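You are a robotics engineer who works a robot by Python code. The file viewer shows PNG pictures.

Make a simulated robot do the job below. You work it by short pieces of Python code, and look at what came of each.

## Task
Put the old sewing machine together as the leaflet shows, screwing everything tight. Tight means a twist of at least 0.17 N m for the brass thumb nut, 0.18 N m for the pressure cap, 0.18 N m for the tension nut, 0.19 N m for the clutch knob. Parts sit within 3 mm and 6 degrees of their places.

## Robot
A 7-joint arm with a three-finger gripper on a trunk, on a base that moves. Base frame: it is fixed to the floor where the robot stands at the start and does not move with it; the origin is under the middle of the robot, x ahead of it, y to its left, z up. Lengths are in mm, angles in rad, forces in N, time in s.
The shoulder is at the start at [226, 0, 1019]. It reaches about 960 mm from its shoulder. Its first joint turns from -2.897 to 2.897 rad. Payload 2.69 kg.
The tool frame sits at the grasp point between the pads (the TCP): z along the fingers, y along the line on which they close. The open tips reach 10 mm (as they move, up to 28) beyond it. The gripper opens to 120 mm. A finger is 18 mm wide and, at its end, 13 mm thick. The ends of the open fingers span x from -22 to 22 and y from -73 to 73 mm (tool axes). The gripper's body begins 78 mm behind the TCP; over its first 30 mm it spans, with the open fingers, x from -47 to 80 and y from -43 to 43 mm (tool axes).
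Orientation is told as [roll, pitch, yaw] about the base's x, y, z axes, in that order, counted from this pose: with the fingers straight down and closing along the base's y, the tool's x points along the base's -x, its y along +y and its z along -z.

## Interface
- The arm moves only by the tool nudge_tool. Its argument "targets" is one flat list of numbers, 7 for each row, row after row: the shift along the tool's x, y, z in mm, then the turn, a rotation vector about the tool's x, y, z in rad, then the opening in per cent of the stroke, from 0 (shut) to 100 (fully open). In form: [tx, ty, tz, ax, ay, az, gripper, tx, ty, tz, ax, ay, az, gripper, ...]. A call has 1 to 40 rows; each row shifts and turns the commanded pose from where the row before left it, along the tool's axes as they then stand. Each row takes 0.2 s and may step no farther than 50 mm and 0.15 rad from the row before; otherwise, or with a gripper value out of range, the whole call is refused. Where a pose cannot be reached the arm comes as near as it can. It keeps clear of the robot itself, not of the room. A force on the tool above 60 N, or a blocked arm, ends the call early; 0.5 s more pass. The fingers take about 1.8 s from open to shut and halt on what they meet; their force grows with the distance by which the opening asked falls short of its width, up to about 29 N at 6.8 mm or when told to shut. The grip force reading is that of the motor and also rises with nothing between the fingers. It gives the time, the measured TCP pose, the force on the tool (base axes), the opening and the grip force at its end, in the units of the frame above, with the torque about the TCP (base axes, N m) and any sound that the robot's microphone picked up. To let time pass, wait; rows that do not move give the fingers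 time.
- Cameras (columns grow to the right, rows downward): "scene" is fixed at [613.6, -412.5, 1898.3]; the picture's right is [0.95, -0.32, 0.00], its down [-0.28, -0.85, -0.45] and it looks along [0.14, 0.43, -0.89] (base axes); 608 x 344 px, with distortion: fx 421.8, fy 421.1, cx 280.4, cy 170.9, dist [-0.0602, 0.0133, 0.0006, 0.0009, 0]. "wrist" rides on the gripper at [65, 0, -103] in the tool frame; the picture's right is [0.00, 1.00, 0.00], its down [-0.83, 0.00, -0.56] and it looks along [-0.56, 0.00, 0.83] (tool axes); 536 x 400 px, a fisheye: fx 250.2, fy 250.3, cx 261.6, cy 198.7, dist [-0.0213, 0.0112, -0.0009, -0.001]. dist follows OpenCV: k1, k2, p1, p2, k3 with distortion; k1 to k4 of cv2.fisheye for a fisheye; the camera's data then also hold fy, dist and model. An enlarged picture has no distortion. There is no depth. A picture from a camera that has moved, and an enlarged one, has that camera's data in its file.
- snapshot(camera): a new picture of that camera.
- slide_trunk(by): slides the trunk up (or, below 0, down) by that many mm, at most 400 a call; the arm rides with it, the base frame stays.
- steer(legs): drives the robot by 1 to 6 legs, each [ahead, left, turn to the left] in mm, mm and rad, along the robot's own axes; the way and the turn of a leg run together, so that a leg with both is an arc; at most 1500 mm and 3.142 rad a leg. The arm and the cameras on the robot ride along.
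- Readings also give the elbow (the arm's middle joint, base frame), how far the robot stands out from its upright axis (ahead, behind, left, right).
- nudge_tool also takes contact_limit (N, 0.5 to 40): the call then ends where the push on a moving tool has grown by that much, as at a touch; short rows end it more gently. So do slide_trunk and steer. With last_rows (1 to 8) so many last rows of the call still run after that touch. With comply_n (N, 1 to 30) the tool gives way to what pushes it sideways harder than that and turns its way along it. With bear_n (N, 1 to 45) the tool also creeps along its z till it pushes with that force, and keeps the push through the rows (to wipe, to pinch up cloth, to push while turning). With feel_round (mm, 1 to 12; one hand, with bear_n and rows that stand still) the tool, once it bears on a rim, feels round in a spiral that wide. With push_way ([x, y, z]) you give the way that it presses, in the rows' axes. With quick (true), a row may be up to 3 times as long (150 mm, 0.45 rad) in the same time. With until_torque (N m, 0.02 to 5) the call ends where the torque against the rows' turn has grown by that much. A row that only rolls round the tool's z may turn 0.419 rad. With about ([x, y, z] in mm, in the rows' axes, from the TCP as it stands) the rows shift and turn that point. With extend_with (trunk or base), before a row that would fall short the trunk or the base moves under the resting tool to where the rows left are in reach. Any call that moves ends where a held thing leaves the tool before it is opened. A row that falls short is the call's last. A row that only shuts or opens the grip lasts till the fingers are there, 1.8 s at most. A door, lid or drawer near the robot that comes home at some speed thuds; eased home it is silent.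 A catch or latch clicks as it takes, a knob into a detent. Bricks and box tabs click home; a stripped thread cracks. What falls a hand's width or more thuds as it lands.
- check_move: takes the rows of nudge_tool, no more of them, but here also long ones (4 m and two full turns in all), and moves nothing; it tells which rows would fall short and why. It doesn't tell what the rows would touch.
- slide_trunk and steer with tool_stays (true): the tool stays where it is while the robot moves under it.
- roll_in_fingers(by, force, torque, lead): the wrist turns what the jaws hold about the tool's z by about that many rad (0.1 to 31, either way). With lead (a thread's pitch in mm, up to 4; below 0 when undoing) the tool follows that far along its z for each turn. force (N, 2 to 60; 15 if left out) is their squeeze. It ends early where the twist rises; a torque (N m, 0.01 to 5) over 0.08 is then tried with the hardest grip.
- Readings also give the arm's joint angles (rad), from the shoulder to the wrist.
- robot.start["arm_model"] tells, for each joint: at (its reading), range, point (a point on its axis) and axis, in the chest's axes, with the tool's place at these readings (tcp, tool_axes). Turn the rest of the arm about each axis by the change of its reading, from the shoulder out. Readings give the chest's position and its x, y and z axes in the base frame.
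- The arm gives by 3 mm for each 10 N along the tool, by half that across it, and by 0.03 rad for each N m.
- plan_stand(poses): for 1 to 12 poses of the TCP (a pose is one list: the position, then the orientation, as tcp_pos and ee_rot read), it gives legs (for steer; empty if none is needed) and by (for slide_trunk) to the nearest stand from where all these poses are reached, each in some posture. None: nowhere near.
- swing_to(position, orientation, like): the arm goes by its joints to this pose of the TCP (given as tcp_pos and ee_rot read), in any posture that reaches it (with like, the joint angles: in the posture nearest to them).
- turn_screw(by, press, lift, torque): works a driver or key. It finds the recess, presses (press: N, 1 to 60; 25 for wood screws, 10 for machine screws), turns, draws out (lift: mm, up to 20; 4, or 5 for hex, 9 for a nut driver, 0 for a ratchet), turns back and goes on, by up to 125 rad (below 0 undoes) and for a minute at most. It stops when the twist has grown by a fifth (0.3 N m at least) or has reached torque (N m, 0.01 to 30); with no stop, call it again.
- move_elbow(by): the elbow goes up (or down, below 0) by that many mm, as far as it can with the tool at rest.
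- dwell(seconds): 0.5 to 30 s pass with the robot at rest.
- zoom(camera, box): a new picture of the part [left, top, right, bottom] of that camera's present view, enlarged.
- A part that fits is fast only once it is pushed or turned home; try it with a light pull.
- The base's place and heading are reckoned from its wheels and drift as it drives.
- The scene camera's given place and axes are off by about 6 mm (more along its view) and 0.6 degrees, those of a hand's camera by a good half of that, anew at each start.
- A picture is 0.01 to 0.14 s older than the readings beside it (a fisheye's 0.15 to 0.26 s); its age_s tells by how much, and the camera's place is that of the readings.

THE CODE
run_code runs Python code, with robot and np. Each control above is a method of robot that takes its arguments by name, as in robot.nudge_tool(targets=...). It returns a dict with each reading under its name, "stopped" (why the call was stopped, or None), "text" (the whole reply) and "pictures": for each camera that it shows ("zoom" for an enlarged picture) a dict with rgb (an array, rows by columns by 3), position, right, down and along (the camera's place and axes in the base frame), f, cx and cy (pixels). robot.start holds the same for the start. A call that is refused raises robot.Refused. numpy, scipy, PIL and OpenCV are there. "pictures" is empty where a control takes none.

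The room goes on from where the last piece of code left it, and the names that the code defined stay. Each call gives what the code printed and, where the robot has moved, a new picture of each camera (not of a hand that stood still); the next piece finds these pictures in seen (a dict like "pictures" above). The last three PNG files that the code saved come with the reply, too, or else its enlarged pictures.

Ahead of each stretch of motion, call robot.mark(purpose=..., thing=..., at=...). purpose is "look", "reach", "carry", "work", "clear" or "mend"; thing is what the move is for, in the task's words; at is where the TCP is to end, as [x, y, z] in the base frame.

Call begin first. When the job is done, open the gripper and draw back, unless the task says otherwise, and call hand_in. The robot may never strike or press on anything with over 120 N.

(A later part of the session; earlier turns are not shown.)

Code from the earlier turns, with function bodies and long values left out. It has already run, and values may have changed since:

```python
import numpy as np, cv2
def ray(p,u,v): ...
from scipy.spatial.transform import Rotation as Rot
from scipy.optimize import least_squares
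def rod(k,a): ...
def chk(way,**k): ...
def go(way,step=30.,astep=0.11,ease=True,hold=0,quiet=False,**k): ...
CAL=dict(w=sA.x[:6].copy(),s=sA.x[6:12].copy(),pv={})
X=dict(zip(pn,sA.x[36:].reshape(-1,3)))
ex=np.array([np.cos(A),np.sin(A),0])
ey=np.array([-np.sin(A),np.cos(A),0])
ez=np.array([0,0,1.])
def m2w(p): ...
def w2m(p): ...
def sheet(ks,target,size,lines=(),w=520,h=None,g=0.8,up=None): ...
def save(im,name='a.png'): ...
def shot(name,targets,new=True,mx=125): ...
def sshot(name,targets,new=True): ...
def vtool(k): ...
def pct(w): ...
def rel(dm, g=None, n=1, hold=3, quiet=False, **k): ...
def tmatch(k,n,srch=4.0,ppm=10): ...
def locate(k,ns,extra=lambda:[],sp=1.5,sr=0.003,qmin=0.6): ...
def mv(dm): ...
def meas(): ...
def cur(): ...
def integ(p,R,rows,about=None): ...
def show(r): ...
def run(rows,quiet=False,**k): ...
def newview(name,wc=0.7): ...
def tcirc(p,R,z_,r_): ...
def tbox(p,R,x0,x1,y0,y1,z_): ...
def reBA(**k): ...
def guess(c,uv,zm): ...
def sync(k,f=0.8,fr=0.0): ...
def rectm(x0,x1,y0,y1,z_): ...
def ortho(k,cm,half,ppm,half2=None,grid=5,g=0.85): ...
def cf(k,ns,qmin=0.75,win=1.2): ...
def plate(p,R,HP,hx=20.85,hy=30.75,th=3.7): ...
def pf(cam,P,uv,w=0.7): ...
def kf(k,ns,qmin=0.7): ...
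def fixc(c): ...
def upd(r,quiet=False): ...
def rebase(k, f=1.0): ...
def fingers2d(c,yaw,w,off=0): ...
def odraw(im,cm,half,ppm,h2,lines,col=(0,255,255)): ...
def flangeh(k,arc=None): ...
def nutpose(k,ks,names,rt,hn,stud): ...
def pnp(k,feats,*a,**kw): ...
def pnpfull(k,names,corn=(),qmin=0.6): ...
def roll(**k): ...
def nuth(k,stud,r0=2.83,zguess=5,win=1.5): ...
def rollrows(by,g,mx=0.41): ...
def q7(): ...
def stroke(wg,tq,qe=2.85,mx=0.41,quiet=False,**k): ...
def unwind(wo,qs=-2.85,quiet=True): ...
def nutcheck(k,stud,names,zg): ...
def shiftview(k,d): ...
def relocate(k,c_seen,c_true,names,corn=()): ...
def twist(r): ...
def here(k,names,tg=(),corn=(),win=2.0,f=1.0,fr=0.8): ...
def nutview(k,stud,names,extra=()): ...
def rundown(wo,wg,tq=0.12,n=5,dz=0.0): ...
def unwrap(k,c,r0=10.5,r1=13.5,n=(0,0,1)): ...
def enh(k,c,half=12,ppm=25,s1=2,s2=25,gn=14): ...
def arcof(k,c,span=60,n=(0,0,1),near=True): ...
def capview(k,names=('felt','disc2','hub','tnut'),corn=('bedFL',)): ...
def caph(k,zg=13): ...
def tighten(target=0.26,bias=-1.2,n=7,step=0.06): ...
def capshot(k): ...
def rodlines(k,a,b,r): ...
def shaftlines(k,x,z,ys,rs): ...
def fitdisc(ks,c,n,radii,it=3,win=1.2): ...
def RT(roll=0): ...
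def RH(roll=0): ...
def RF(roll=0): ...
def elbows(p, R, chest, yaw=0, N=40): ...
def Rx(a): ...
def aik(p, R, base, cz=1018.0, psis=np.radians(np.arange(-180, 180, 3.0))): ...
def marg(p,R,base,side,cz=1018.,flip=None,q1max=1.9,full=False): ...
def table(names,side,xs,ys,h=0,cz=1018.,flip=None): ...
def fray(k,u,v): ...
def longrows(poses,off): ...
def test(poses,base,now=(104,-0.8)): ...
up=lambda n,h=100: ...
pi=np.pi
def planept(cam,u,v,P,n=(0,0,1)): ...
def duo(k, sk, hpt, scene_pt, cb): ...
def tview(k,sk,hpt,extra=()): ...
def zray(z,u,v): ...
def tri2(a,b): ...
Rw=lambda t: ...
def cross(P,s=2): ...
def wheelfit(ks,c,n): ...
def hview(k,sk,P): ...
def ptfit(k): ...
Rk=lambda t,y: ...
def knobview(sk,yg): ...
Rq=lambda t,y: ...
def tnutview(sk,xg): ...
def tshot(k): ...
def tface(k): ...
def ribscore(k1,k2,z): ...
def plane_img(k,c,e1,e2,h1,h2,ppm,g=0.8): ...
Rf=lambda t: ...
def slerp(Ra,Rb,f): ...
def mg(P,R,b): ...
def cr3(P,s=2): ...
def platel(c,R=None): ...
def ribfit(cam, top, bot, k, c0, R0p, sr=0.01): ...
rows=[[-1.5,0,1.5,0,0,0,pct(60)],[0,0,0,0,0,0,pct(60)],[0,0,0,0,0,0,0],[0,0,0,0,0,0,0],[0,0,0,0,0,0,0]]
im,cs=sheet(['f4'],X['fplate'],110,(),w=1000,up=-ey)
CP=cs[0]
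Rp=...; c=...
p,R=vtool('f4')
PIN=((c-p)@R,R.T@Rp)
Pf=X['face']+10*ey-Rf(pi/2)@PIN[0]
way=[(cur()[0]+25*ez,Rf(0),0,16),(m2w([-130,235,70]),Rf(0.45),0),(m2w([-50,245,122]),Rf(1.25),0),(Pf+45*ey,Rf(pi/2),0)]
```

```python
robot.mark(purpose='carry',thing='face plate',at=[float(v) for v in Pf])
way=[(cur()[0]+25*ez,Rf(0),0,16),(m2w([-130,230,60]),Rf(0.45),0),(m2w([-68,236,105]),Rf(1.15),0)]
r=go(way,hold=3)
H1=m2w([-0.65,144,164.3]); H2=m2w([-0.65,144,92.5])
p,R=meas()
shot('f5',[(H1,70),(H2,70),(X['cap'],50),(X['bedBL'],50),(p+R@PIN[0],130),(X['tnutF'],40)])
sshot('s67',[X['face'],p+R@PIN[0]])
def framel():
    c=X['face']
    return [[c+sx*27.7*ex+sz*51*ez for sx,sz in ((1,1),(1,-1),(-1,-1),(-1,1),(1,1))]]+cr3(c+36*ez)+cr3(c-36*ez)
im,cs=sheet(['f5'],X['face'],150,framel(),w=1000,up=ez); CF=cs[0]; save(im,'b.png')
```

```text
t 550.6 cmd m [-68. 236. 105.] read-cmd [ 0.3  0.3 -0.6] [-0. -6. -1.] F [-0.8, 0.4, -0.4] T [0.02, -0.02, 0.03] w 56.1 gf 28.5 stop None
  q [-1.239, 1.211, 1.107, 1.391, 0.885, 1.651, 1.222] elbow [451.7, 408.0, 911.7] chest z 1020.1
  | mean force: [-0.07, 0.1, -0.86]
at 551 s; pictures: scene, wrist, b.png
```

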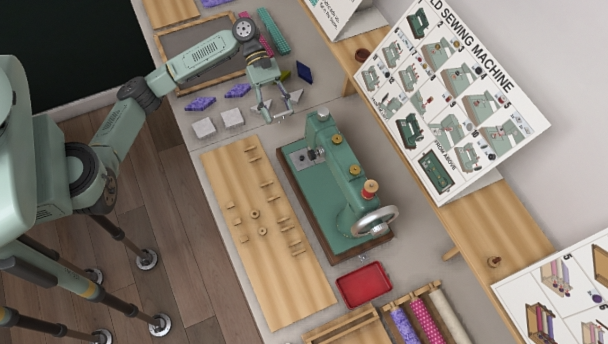

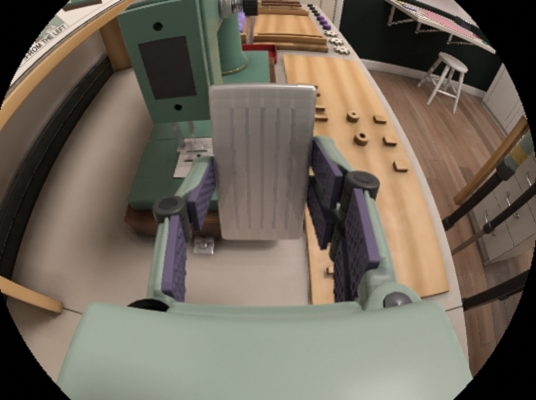

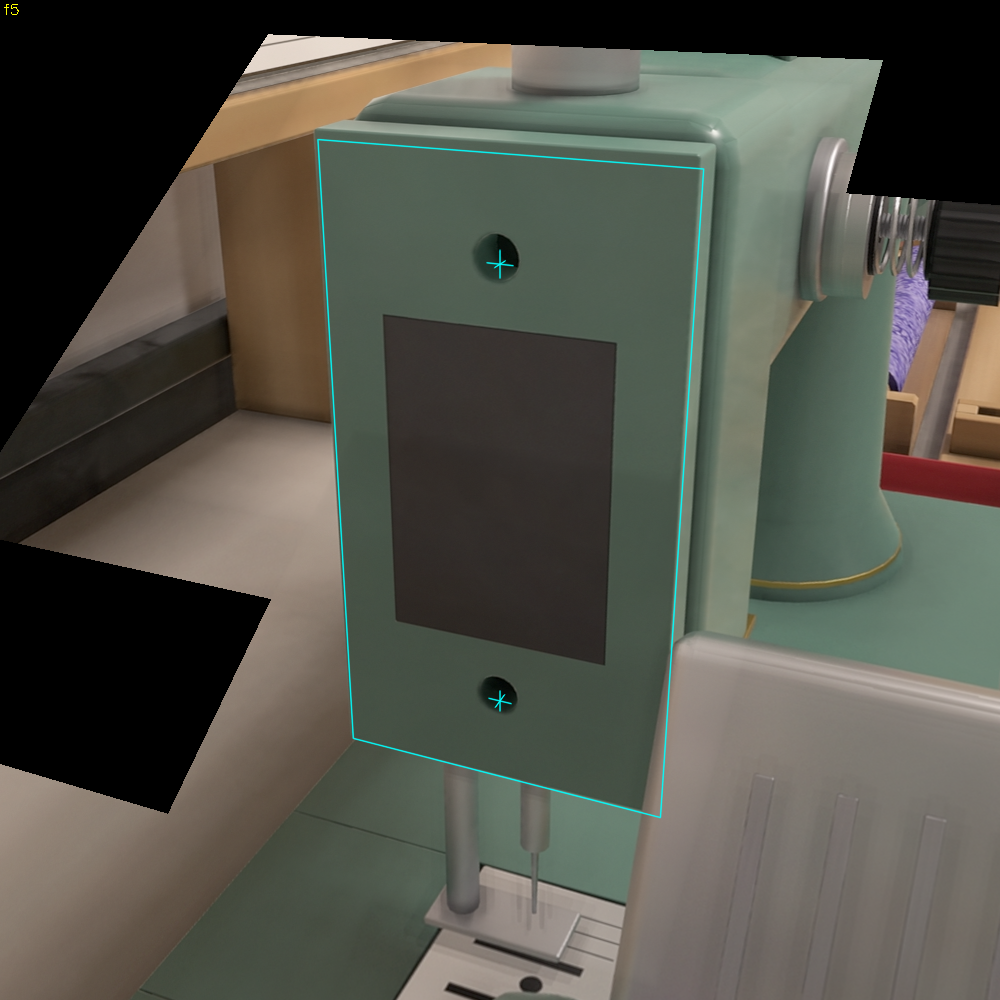

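```python
pts={'TL':(317,128),'TR':(699,156),'BL':(353,739),'H1':(496,257),'H2':(497.5,695),'dTL':(383,315),'dTR':(616,343),'dBR':(605,665),'dBL':(395,620)}
for n,uv in pts.items(): print(n,w2m(planept(CF,*uv,X['face'],ey)).round(2))
ims=[];CS={}
for n in pts:
    P=planept(CF,*pts[n],X['face'],ey); i2,c2=sheet(['f5'],P,14,[[P-1*ex,P+1*ex],[P-ez,P+ez]],w=330,up=ez); CS[n]=c2[0]; ims.append(i2)
save(np.vstack([np.hstack(ims[i:i+3]) for i in (0,3,6)]),'c.png')
print(w2m(vtool('f5')[0]),w2m(meas()[0]))
```

```text
TL [ 27.01 144.   181.12]
TR [-27.71 144.   181.09]
BL [ 27.03 144.    77.36]
H1 [ -0.13 144.   165.49]
H2 [ -0.3  144.    93.56]
dTL [ 17.79 144.   155.09]
dTR [-17.86 144.   155.34]
dBR [-18.19 144.   103.67]
dBL [ 17.83 144.   103.48]
[-67.92 236.1  104.82] [-67.74 236.34 104.39]
at 551 s; pictures: c.png
```

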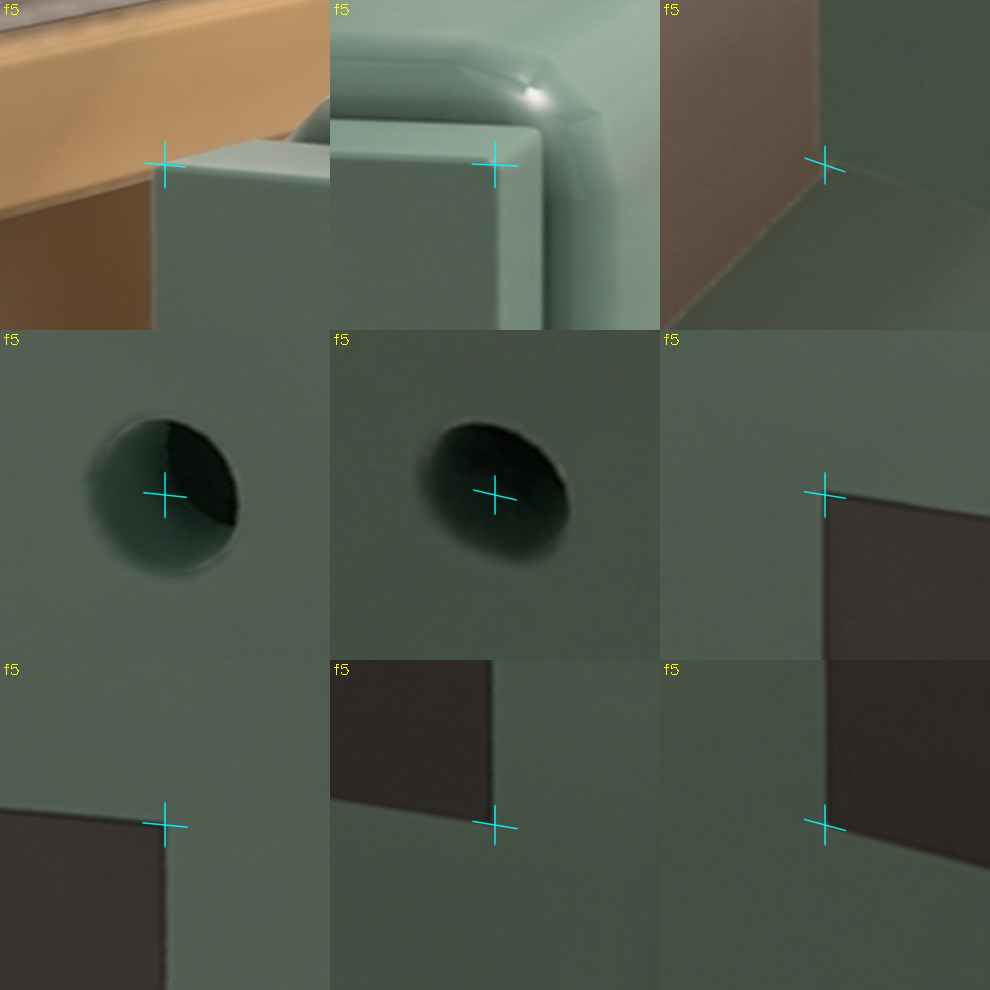

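```python
FM={'TL':(28,52),'TR':(-28,52),'BL':(28,-52),'H1':(0,36),'H2':(0,-36),'dTL':(18,26),'dTR':(-18,26),'dBR':(-18,-26),'dBL':(18,-26)}
fp_=lambda n:X['face']+FM[n][0]*ex+FM[n][1]*ez
o2={'TL':(152,165),'TR':(170,163),'BL':(159,163),'H1':(164,166),'H2':(165,162),'dTL':(164,161),'dTR':(166,163),'dBR':(164,165),'dBL':(166,165)}
fe=[pf(CS[n],fp_(n),uv,0.4 if n in('TL','TR','BL') else 0.8) for n,uv in o2.items()]
fe+=kf('f5',['bedBL'])
s=pnp('f5',fe,4,0.005)
print(w2m(vtool('f5')[0]),w2m(meas()[0]))
sync('f5',1,0.7)
Pf=X['face']+10*ey-Rf(pi/2)@PIN[0]
way=[(m2w([-18,216,126]),Rf(1.5),0),(Pf+22*ey,Rf(pi/2),0,18)]
r=go(way,astep=0.09,hold=3)
p,R=meas()
shot('f6',[(X['face']+50*ez,90),(X['cap'],50),(p+R@PIN[0],130),(X['bedBL'],40),(X['bedFL'],40),(X['tnutF'],40)])
sshot('s68',[X['face']+50*ez])
im,cs=sheet(['f6'],X['face']+52*ez,80,framel(),w=1200,h=500,up=ez); CF=cs[0]
im2,cs2=sheet(['s68'],X['face']+30*ez+10*ey,150,framel(),w=1200,h=600)
save(np.vstack([im,im2]),'a.png')
```

```text
pnp f5 [ 0.53  1.9   0.24  4.54 -0.54  4.62] res [-0.7  0.5 -0.1 -0.8 -0.5 -0.8 -0.4  0.2 -0.1 -0.4  0.8  0.5  0.6  0.5  0.4 -0.1  0.2  0.1  0.2 -0.6 -0.4  0.6 -0.7 -0.1  1.1  0.3  0.7 -2.5 -1.3 -1.5]
[-68.22 237.34 103.49] [-67.74 236.34 104.39]
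sync [-0.22  1.34 -1.51] [-4.6 -9.6 -4.7]
t 552.7 cmd m [ -0.3 195.8 128.4] read-cmd [ 0.6 -2.   1.8] [-1.  7.  2.] F [-0.2, -0.4, -0.6] T [0.0, 0.0, 0.07] w 56.1 gf 28.0 stop None
  q [-0.997, 1.124, 0.983, 1.091, 0.677, 1.607, 1.318] elbow [516.1, 358.9, 881.8] chest z 1020.1
  | mean force: [0.31, 0.01, -0.66]
at 553 s; pictures: scene, wrist, a.png
```

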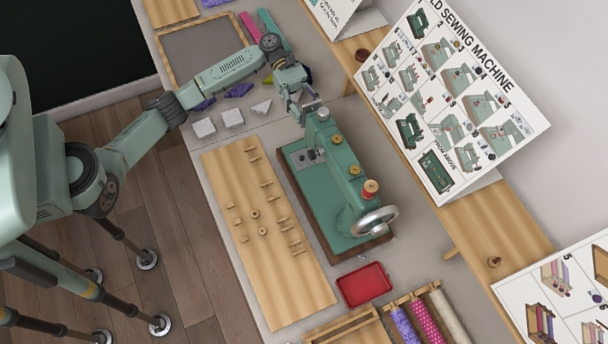

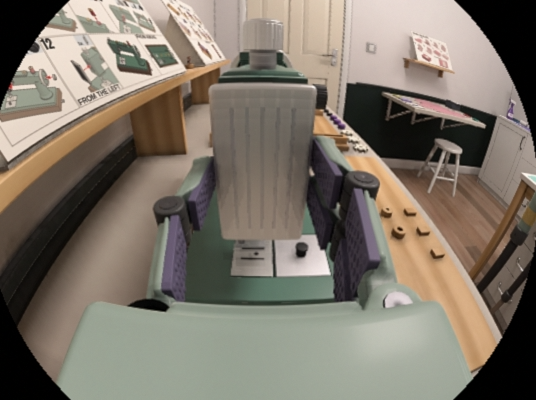

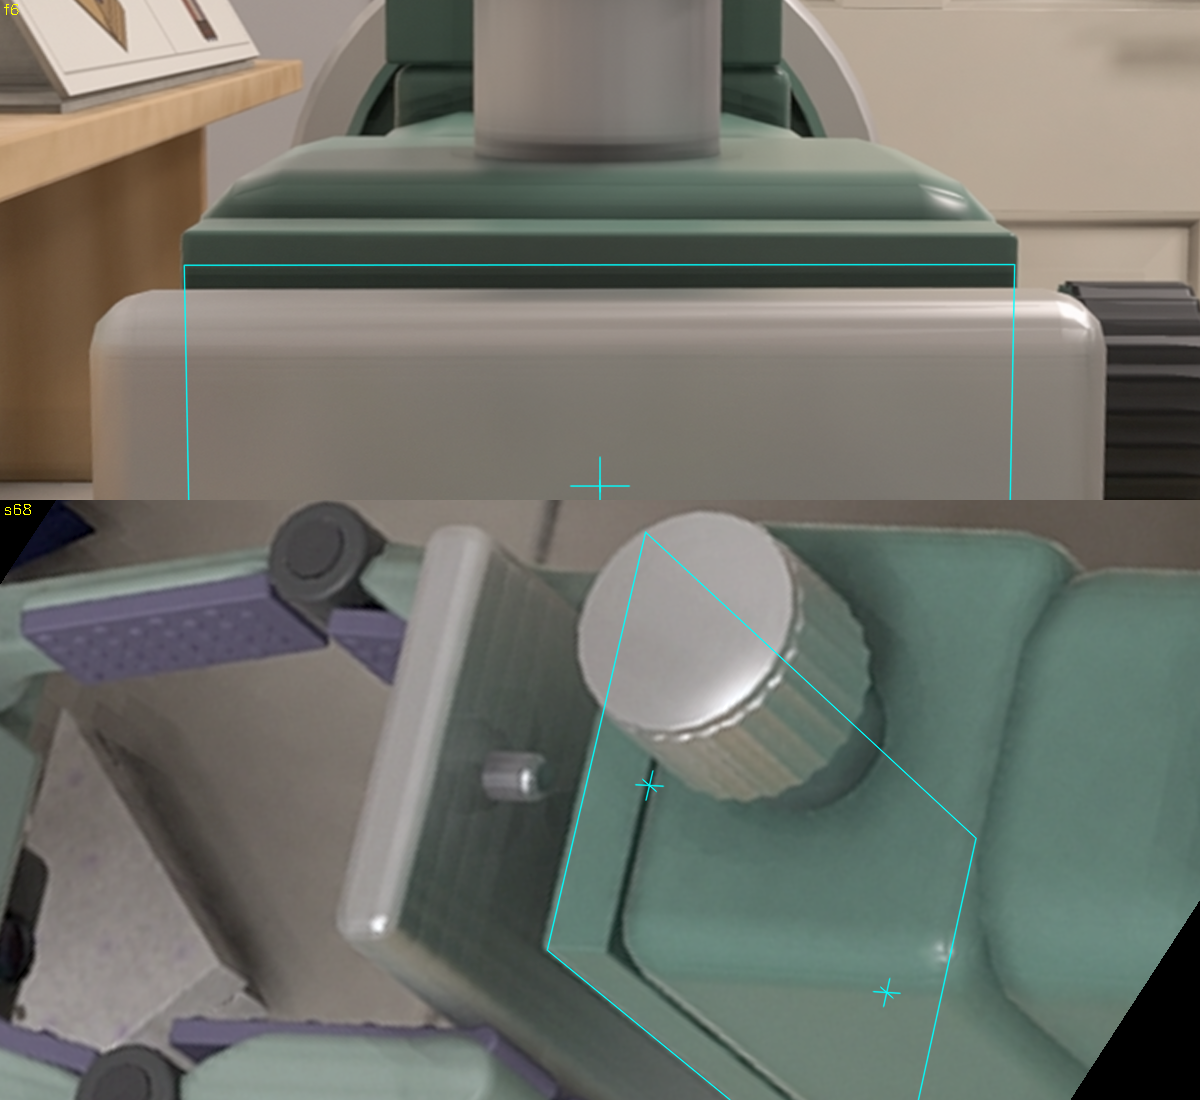

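```python
shot('f6',[(X['recFL'],40),(X['hold1'],40),(X['hold2'],40),(X['recBL'],40)],new=False)
LM=[('TL',fp_('TL'),14),('TR',fp_('TR'),14),('recFL',X['recFL'],30),('hold1',X['hold1'],30),('hold2',X['hold2'],30),('recBL',X['recBL'],30)]
ims=[];CS={}
for n,P,s in LM:
    im,cs=sheet(['f6'],P,s,cr3(P,1),w=400,up=ez); CS[n]=cs[0]; ims.append(im)
p,R=vtool('f6'); cP=p+R@PIN[0]
im,cs=sheet(['f6'],cP,110,(),w=800,up=ez); CP=cs[0]
save(np.vstack([np.hstack(ims[:3]),np.hstack(ims[3:])]),'b.png'); save(im,'c.png')
print(w2m(p),w2m(meas()[0]))
```

```text
[ -0.14 195.22 128.91] [  0.27 193.82 130.2 ]
at 553 s; pictures: b.png, c.png
```

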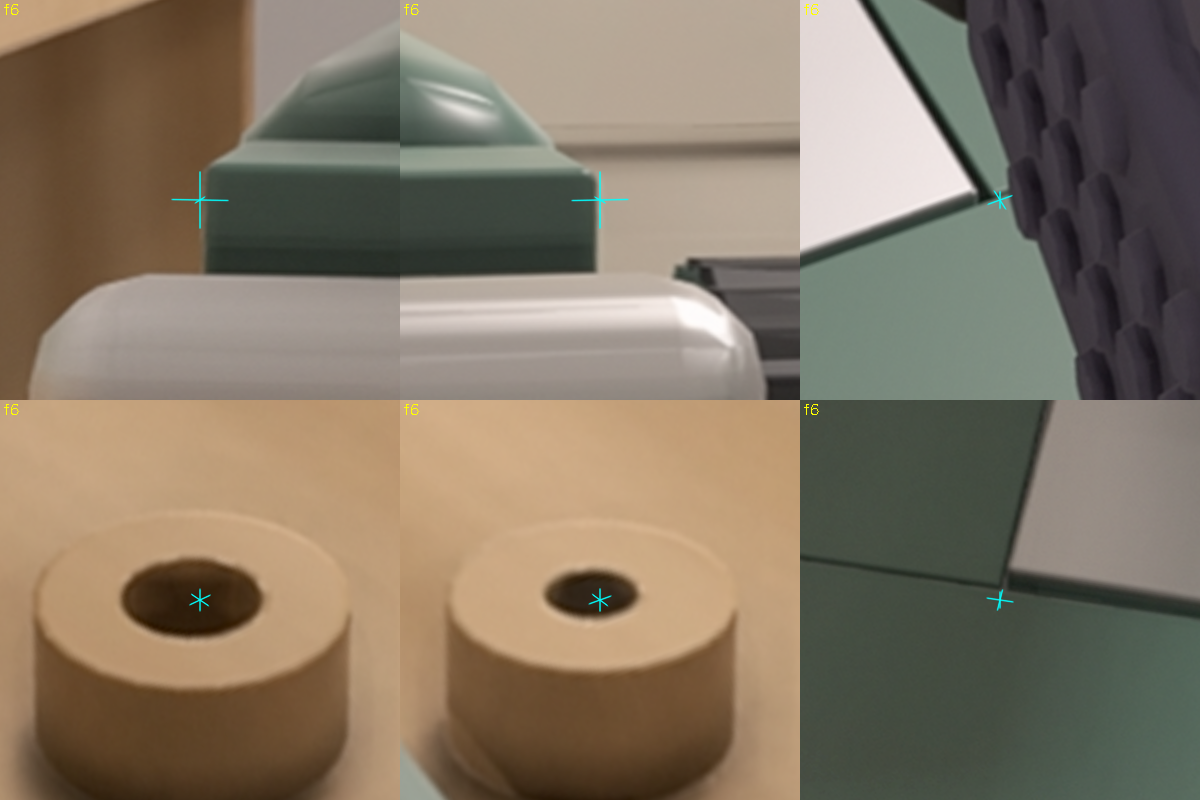

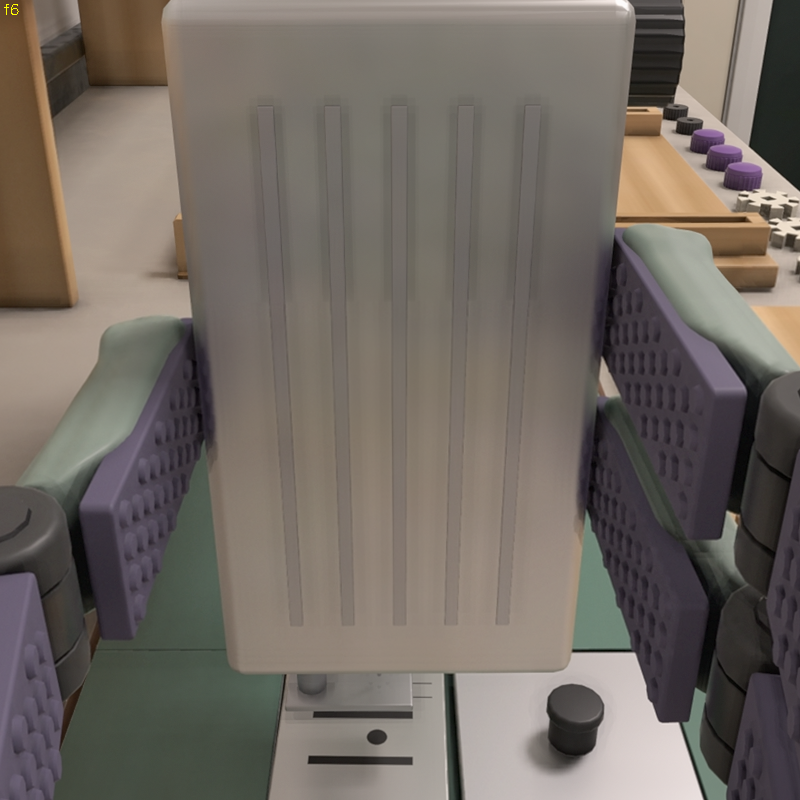

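```python
PT=dict((n,P) for n,P,s in LM)
obs={'TL':((203,163),1.0),'TR':((198,169),1.0),'recFL':((190,203),0.3),'hold1':((192,198),0.4),'hold2':((191,194),0.4),'recBL':((202,187),0.3)}
top=[(266,105),(333,105),(399.5,105),(466,105),(532.5,105)]; bot=[(296.5,626),(348,625.5),(399.5,625),(451,625),(502.5,624.5)]
c,Rp=ribfit(CP,top,bot,'f6',cP,vtool('f6')[1],0.003)
p,R=vtool('f6'); PIN2=((c-p)@R,R.T@Rp)
fe=[pf(CS[n],PT[n],uv,w) for n,(uv,w) in obs.items()]
s=pnp('f6',fe,3,0.006)
p,R=vtool('f6'); print(w2m(p),(Rot.from_matrix(R@Rf(pi/2).T).as_rotvec()@np.array([ex,ey,ez]).T*1e3).round(1))
Rp=R@PIN2[1]; c=p+R@PIN2[0]
print('plate rot m',(Rot.from_matrix(Rp@Rf(pi/2).T).as_rotvec()@np.array([ex,ey,ez]).T*1e3).round(1))
for sx,n in ((36,'H1'),(-36,'H2')): print(n,(w2m(c+Rp@[sx,0,16])-w2m(fp_(n))).round(2))
def plate3(c,Rp,th=10,pl=6):
    L=[]
    for dz in (0,th): L.append([c+Rp@[a*52,b*28,dz] for a,b in ((1,1),(1,-1),(-1,-1),(-1,1),(1,1))])
    for sx in (36,-36):
        for dz in (th,th+pl): L.append([c+Rp@[sx+3*np.cos(t),3*np.sin(t),dz] for t in np.linspace(0,2*pi,17)])
    return L
def framel():
    c=X['face']
    return [[c+sx*28*ex+sz*52*ez for sx,sz in ((1,1),(1,-1),(-1,-1),(-1,1),(1,1))]]
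im2,cs2=sheet(['s68'],X['face']+40*ez+20*ey,100,framel()+plate3(c,Rp),w=1200,h=900); save(im2,'a.png')
```

```text
plate m [ -0.47 175.22 129.05] in tool [ 0.14  0.34 20.  ] rot in tool [ 0.1 -2.1  2. ] rms 0.03
pnp f6 [ 0.53  2.99 -0.03  0.1  -0.13  2.2 ] res [-0.3  0.3  0.1  0.4 -0.  -0.1  1.  -1.7  0.3  0.1 -0.1 -0.   0.   0.5 -0.  -1.6 -0.1 -0.2]
[ -0.28 195.5  127.75] [-0.5  5.3  1.1]
plate rot m [1.6 3.3 1.1]
H1 [ 0.18 15.44 -0.72]
H2 [-0.05 15.55 -0.72]
at 553 s; pictures: a.png
```

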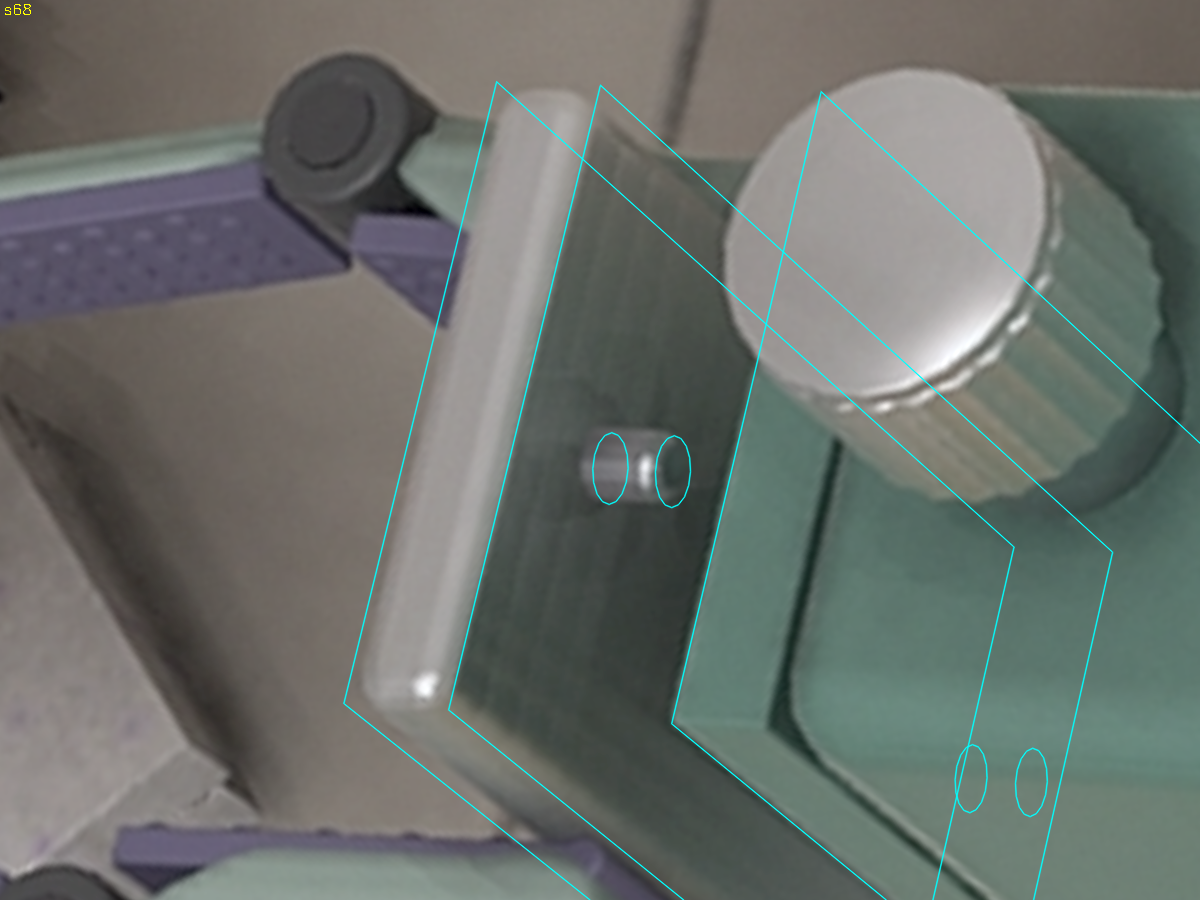

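```python
sync('f6',1,1)
r=rel([-0.05,-13,0.72],n=2,hold=3)
def faceview(k,sk,prev):
    p,R=meas()
    shot(k,[(X['face']+50*ez,90),(X['recFL'],40),(X['hold1'],40),(X['hold2'],40),(X['recBL'],40),(p+R@PIN[0],130)])
    sshot(sk,[X['face']+50*ez])
    CAL['pv'][k]=CAL['pv'][prev].copy()
    global CS,CP
    ims=[];CS={}
    for n,P,s in LM:
        im,cs=sheet([k],P,s,cr3(P,1),w=400,up=ez); CS[n]=cs[0]; ims.append(im)
    return np.vstack([np.hstack(ims[:3]),np.hstack(ims[3:])])
save(faceview('f7','s69','f6'),'b.png')
p,R=vtool('f7'); print(w2m(p))
im2,cs2=sheet(['s69'],X['face']+40*ez+10*ey,80,framel()+plate3(p+R@PIN2[0],R@PIN2[1]),w=1000,h=800); save(im2,'c.png')
```

```text
sync [ 0.03 -0.32 -0.61] [-1.   5.2  1.1]
t 553.8 cmd m [ -0.3 182.5 128.5] read-cmd [ 1.7 -0.5  2.5] [ 1.  3. -0.] F [0.2, -0.5, -0.7] T [0.01, 0.01, -0.01] w 56.1 gf 28.3 stop None
  q [-0.993, 1.114, 0.986, 1.126, 0.684, 1.576, 1.306] elbow [515.3, 356.1, 877.9] chest z 1020.1
  | mean force: [0.24, -0.01, -1.02]
[  0.81 183.69 128.54]
at 554 s; pictures: scene, wrist, b.png, c.png
```

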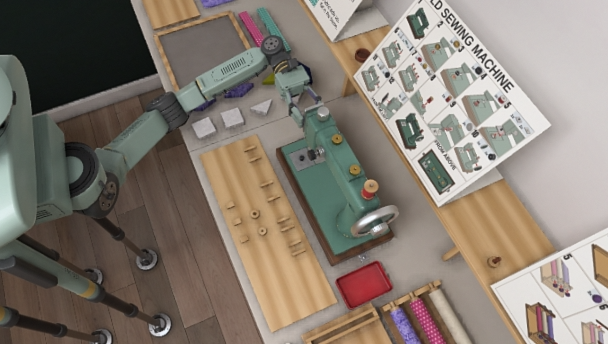

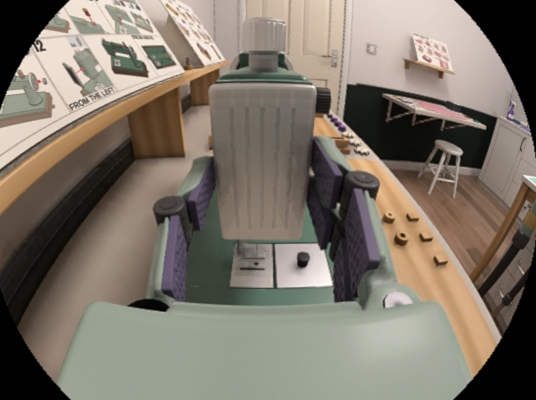

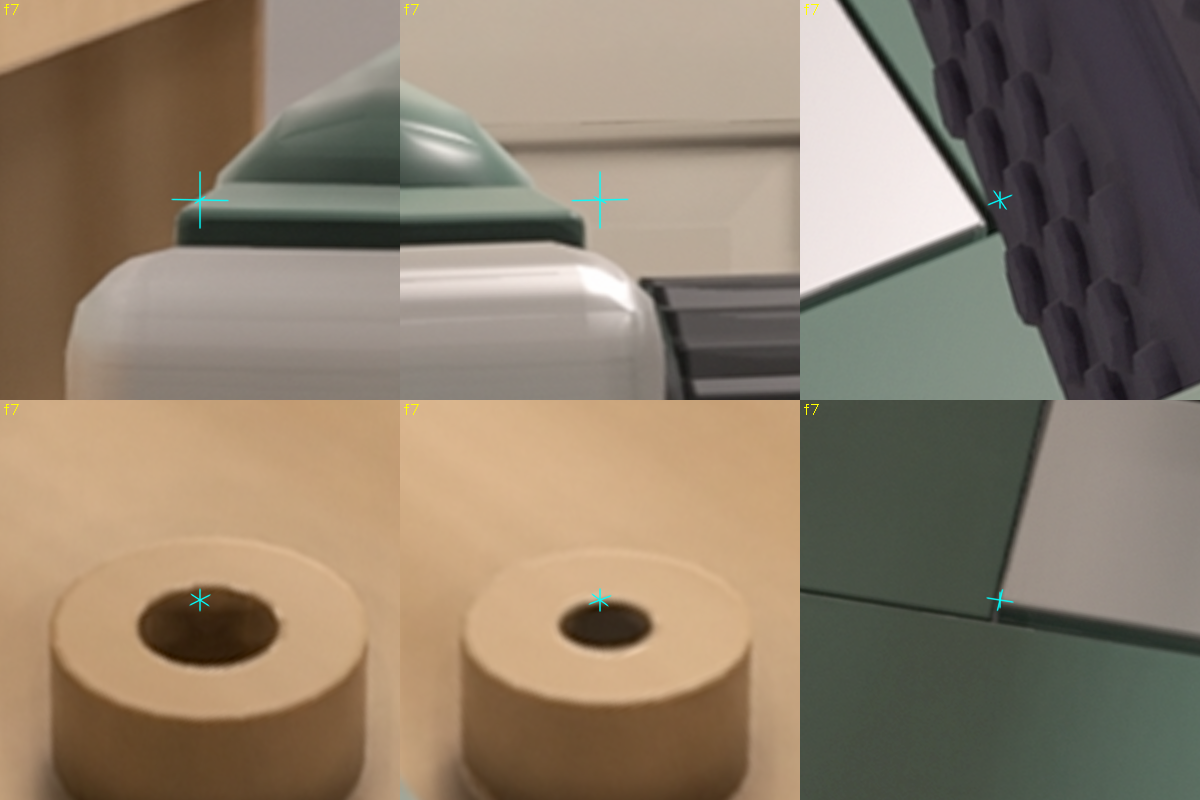

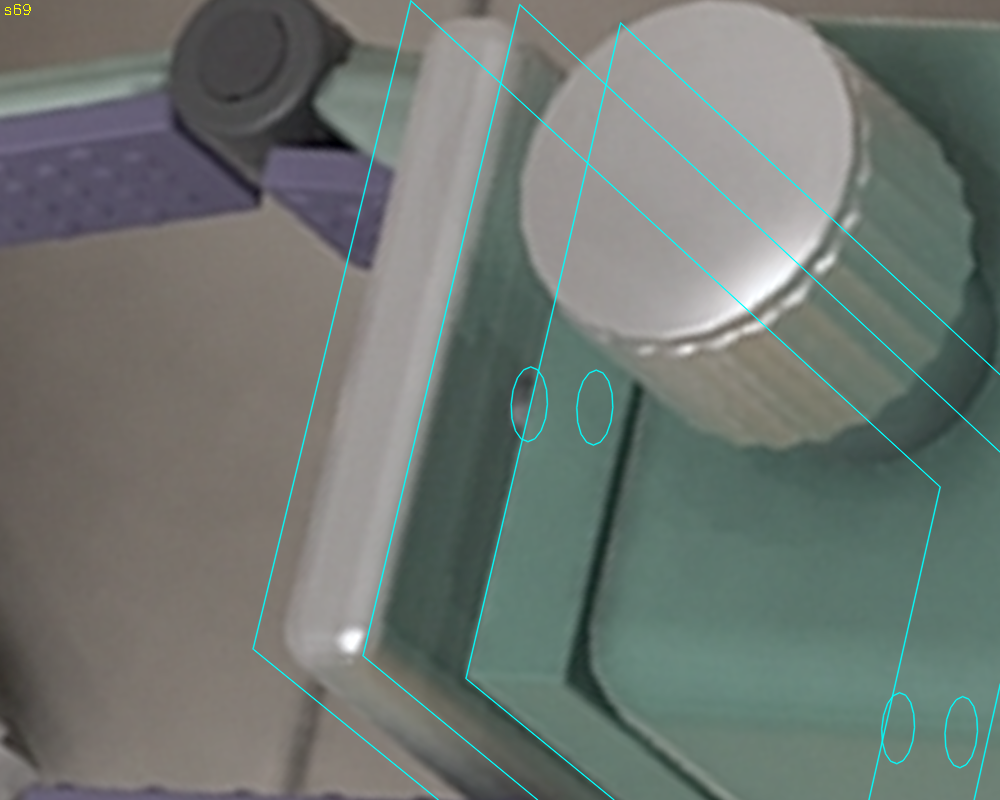

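```python
def pegs(k,obs):
    fe=[pf(CS[n],PT[n],uv,w) for n,(uv,w) in obs.items()]
    s=pnp(k,fe,3,0.006)
    p,R=vtool(k); Rp=R@PIN2[1]; c=p+R@PIN2[0]
    print('TCP',w2m(p).round(2),'plate rot m',(Rot.from_matrix(Rp@Rf(pi/2).T).as_rotvec()@np.array([ex,ey,ez]).T*1e3).round(1))
    for sx,n in ((36,'H1'),(-36,'H2')): print(n,(w2m(c+Rp@[sx,0,16])-w2m(fp_(n))).round(2))
    return c,Rp
c,Rp=pegs('f7',{'TL':((176,207),1.0),'TR':((186,212),1.0),'recFL':((199,234),0.2),'hold1':((208,225),0.4),'hold2':((206,224),0.4),'recBL':((194,221),0.3)})
```

```text
pnp f7 [1.21 2.71 0.97 3.92 0.16 1.51] res [-0.2  0.6  0.3  0.4 -0.3 -0.3  0.7 -1.3  0.2  0.2 -0.1 -0.1 -0.1  0.3  0.  -1.8 -0.4 -0.1]
TCP [  0.1  182.44 128.64] plate rot m [-1.2  4.7  0.1]
H1 [0.58 2.48 0.27]
H2 [0.24 2.39 0.27]
at 554 s; pictures: none, as the robot has not moved
```

```python
sync('f7',1,1)
R=cur()[1]
robot.mark(purpose='work',thing='face plate',at=[float(v) for v in Pf])
rows=[[*(R.T@mv([-0.42,-2,-0.25])),0,0,0.003,0]]+[[*(R.T@mv([0,-1.6,0])),0,0,0,0]]*6+[[0,0,0,0,0,0,0]]*2
print(R.T@ey)
r=run(rows,contact_limit=9)
save(faceview('f8','s70','f7'),'a.png')
p,R=vtool('f8'); print(w2m(p))
im2,cs2=sheet(['s70'],X['face']+40*ez+10*ey,80,framel()+plate3(X['face']+10*ey,Rf(pi/2))[:2],w=1000,h=800); save(im2,'b.png')
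```

```text
sync [ 0.43 -0.06  0.17] [-2.9  1.1 -1. ]
[ 0. -0. -1.]
t 555.8 cmd m [ -0.3 170.8 128.4] read-cmd [0.5 2.7 0.9] [3. 4. 4.] F [-1.1, 4.7, -1.1] T [0.06, 0.02, 0.0] w 56.1 gf 27.4 stop None
  q [-0.993, 1.103, 0.99, 1.152, 0.691, 1.553, 1.297] elbow [514.6, 352.5, 873.7] chest z 1020.1
  | mean force: [-0.83, 4.42, -0.97]
  | heard: snap
[ -1.11 173.94 126.95]
at 556 s; pictures: scene, wrist, a.png, b.png
```

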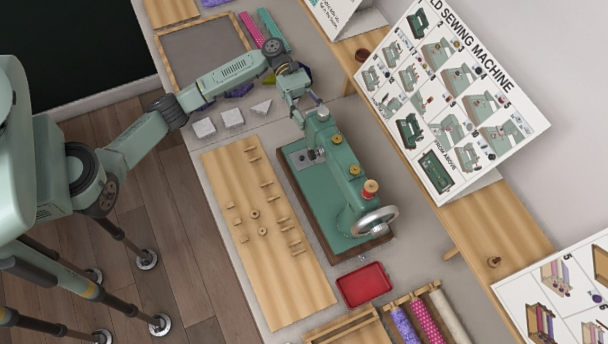

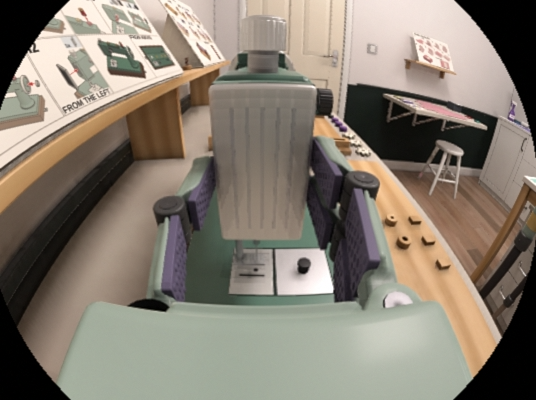

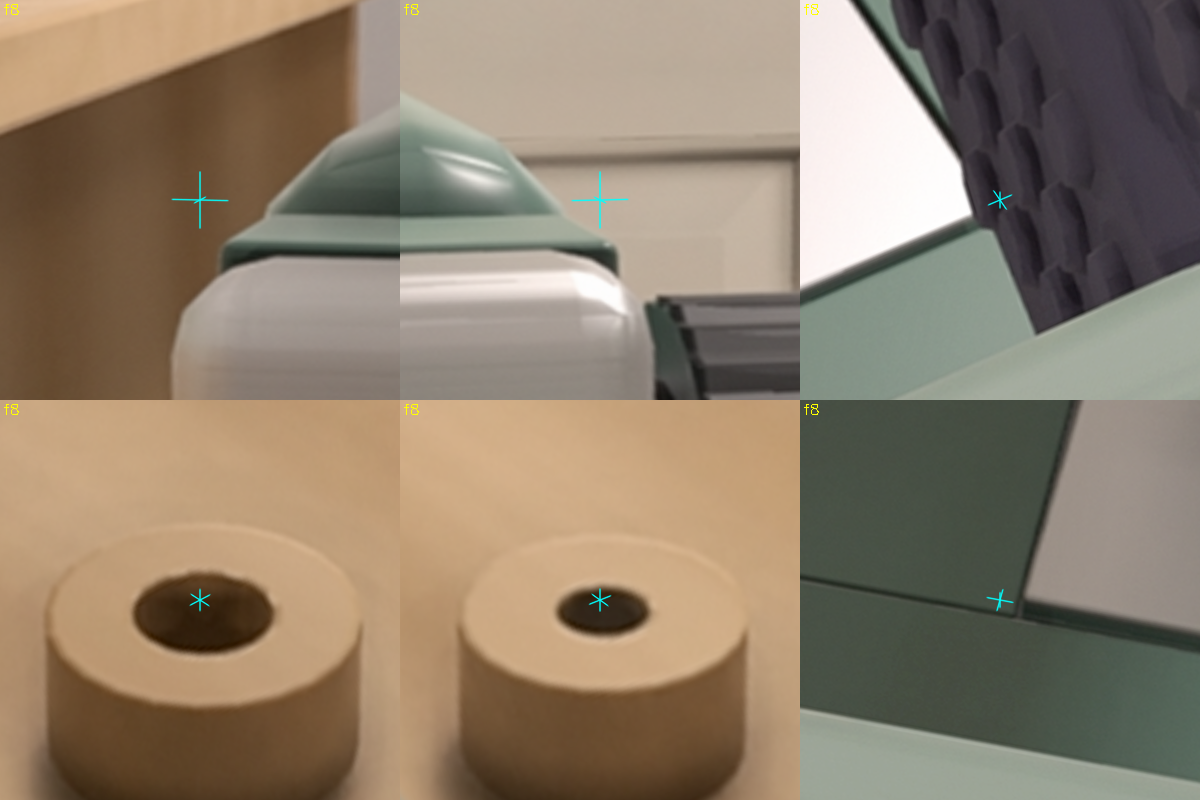

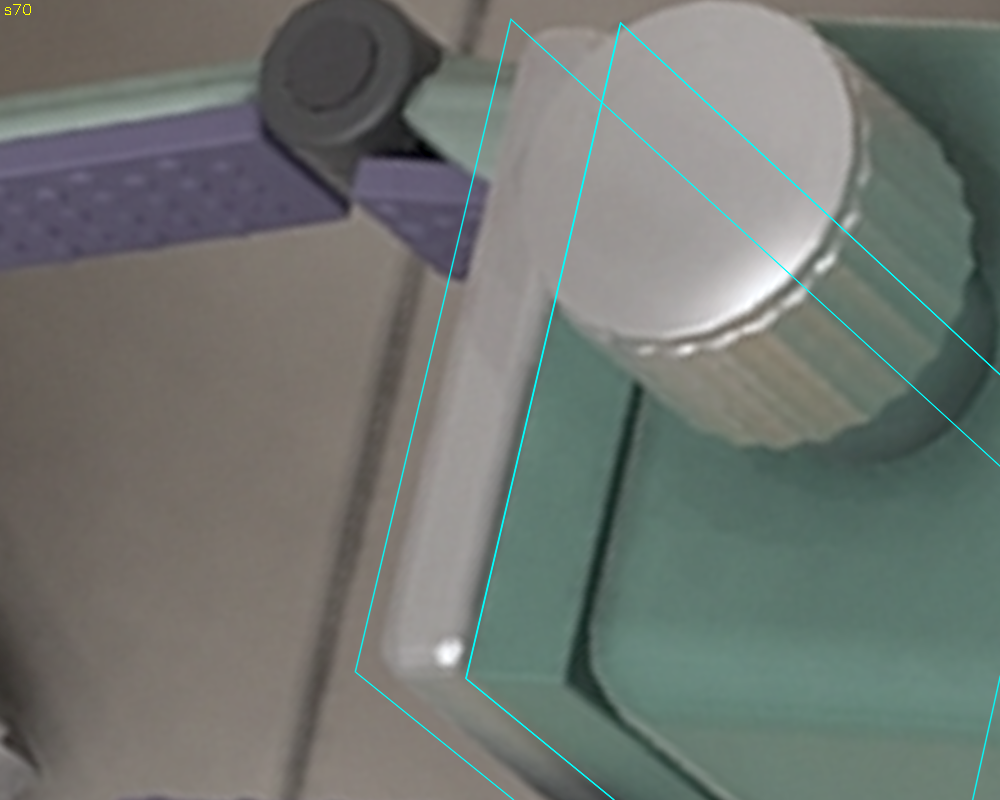

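```python
r=rel([0,-2.2,0],hold=3)
sshot('s71',[X['face']+50*ez])
F1=np.array(r['mean force'])@ey if 'mean force' in r else None
print(F1)
imA,_=sheet(['s71'],X['face']+45*ez+5*ey-15*ex,50,framel(),w=600,h=600)
back=(F1+2.0)*0.3
print('back',back)
r=rel([0,back,0],n=2,hold=4)
sshot('s72',[X['face']+50*ez])
imB,_=sheet(['s72'],X['face']+45*ez+5*ey-15*ex,50,framel(),w=600,h=600)
save(np.hstack([imA,imB]),'c.png')
```

```text
t 556.7 cmd m [ -0.3 168.6 128.4] read-cmd [0.5 4.9 1. ] [4. 4. 4.] F [-1.0, 8.5, -0.3] T [0.04, 0.02, -0.04] w 56.1 gf 28.5 stop None
  q [-0.993, 1.103, 0.99, 1.154, 0.693, 1.553, 1.297] elbow [514.6, 352.5, 873.7] chest z 1020.1
  | mean force: [-1.54, 7.68, -1.45]
7.79011841106773
back 2.937035523320319
t 558.0 cmd m [ -0.3 171.6 128.4] read-cmd [0.5 1.9 1. ] [4. 4. 4.] F [0.2, 4.0, -0.6] T [0.02, 0.0, 0.04] w 56.1 gf 28.4 stop None
  q [-0.993, 1.103, 0.99, 1.152, 0.693, 1.553, 1.297] elbow [514.6, 352.5, 873.7] chest z 1020.1
  | mean force: [-0.64, 4.05, -0.76]
at 558 s; pictures: scene, wrist, c.png
```

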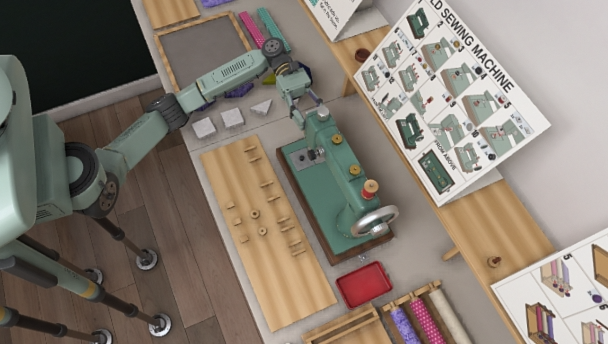

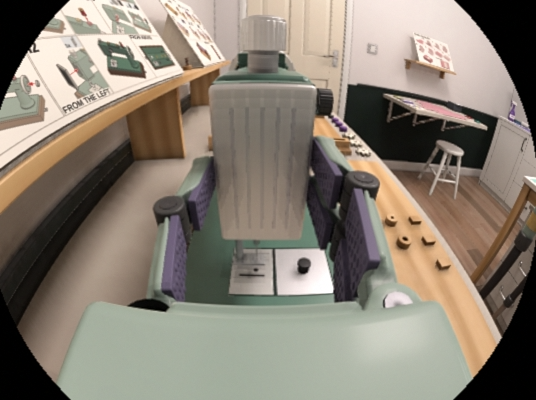

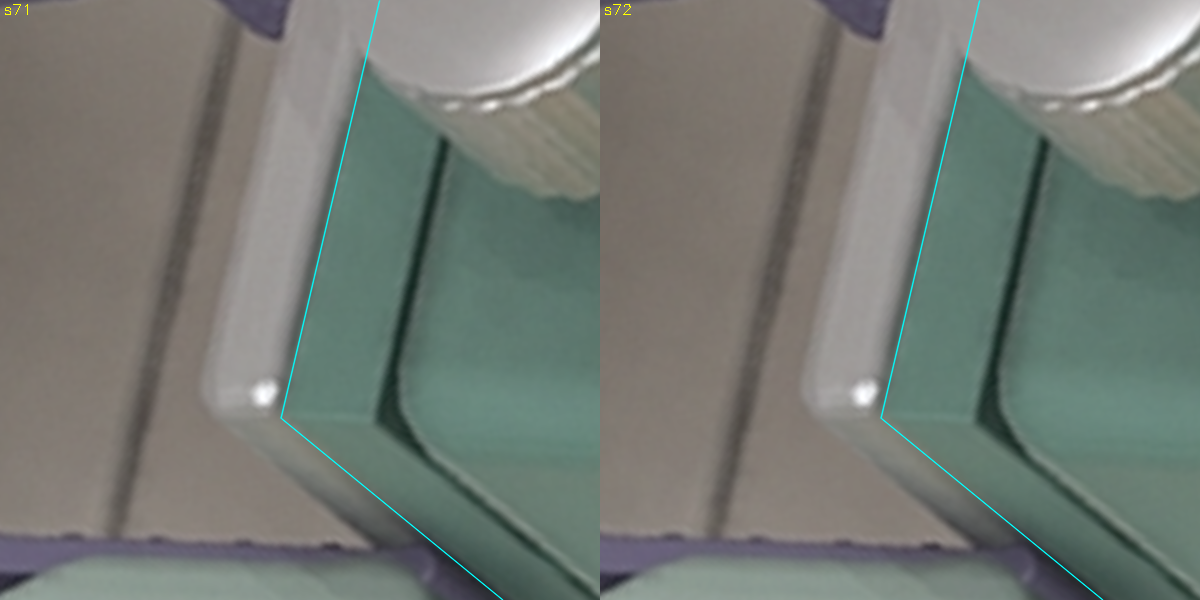

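```python
r=rel([0,4.2,0],n=2,hold=4)
sshot('s73',[X['face']+50*ez])
imB,_=sheet(['s73'],X['face']+45*ez+5*ey-15*ex,50,framel(),w=600,h=600)
save(np.hstack([imA,imB]),'a.png')
```

```text
t 559.3 cmd m [ -0.3 175.8 128.4] read-cmd [ 0.5 -2.3  1. ] [4. 4. 4.] F [0.3, -4.7, -0.5] T [0.0, 0.0, 0.12] w 56.1 gf 28.0 stop None
  q [-0.993, 1.103, 0.988, 1.15, 0.691, 1.555, 1.297] elbow [514.6, 352.5, 873.7] chest z 1020.1
  | mean force: [1.26, -3.56, -0.23]
at 559 s; pictures: scene, wrist, a.png
```

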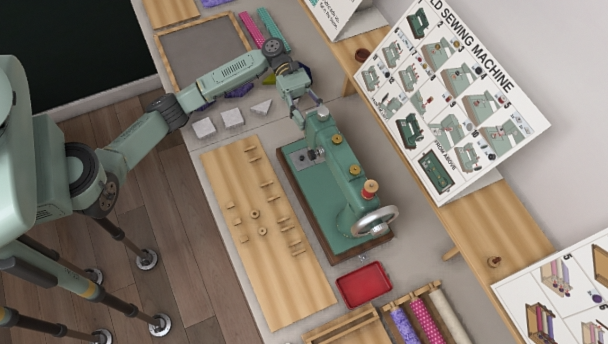

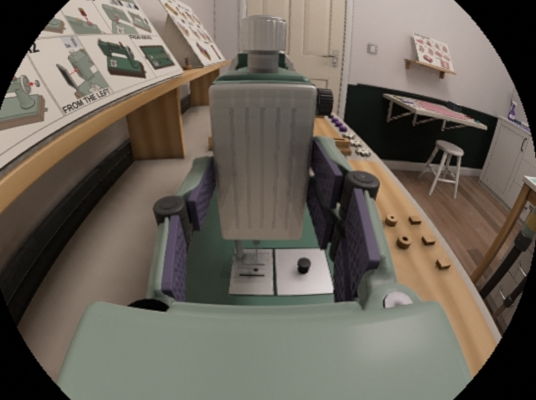

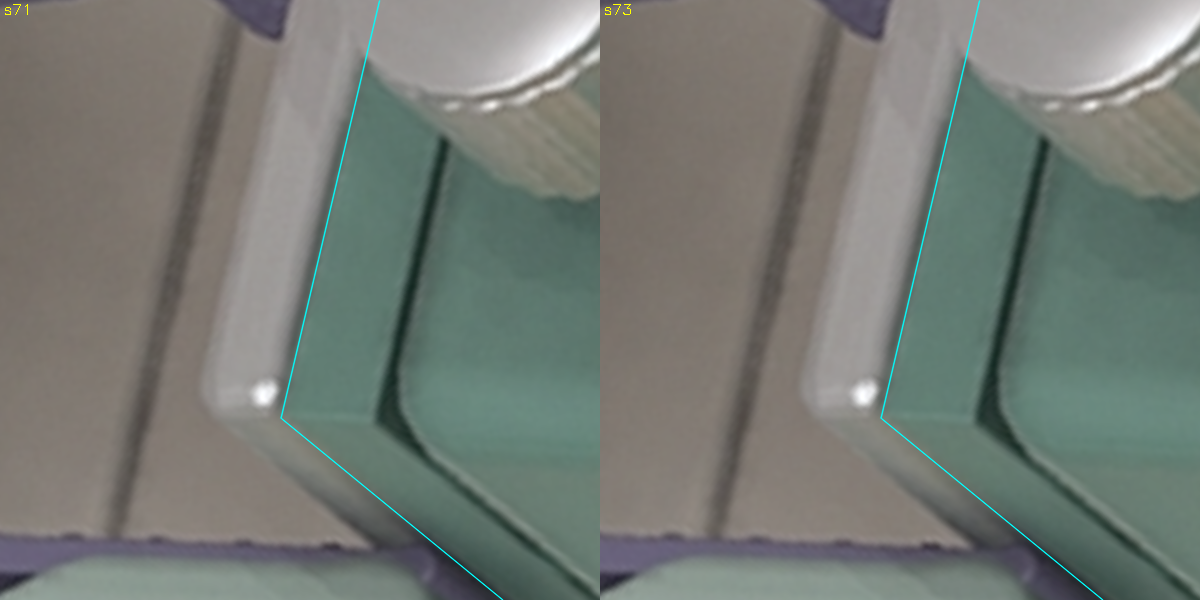

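```python
pc,Rc_=cur()
Pe=m2w([-70,265,165])
robot.mark(purpose='clear',thing='face plate',at=[float(v) for v in Pe])
r=run([[0,0,2.2,0,0,0,0],[0,0,0,0,0,0,pct(74)]],quiet=True); print(r['text'].split('\n')[3:8], r['stopped'])
way=[(cur()[0]+30*ey,Rc_,pct(74),16),(Pe,rod(ez,0.25)@Rf(1.35),100)]
r=go(way,hold=3)
shot('f9',[(X['face'],130),(X['cap'],50),(X['tnutF'],60),(X['well'],110),(X['nut1'],50),(X['spool'],80)])
sshot('s74',[X['face']+30*ez,X['tnutF'],X['well'],X['nut1'],X['nut2'],X['spool'],X['wheel']])
im,cs=sheet(['f9'],m2w([-10,100,125]),300,(),w=1100,up=ez); save(im,'b.png')
```

```text
['force: [-0.2, -0.2, 0.0]', 'torque: [-0.03, 0.02, 0.02]', 'gripper_width: 74.1', 'grasp_force: 0.0', 'joint angles: [-0.991, 1.101, 0.986, 1.15, 0.691, 1.555, 1.304]'] None
t 562.3 cmd m [-70. 265. 165.] read-cmd [-0.2 -0.3  1.8] [ 8. -2.  4.] F [-0.4, -0.2, 0.6] T [-0.01, 0.0, -0.02] w 120.0 gf 0.2 stop None
  q [-1.367, 1.148, 1.021, 1.527, 0.829, 1.449, 1.049] elbow [406.1, 416.6, 888.5] chest z 1019.0
  | mean force: [0.01, 0.47, -0.03]
at 562 s; pictures: scene, wrist, b.png
```

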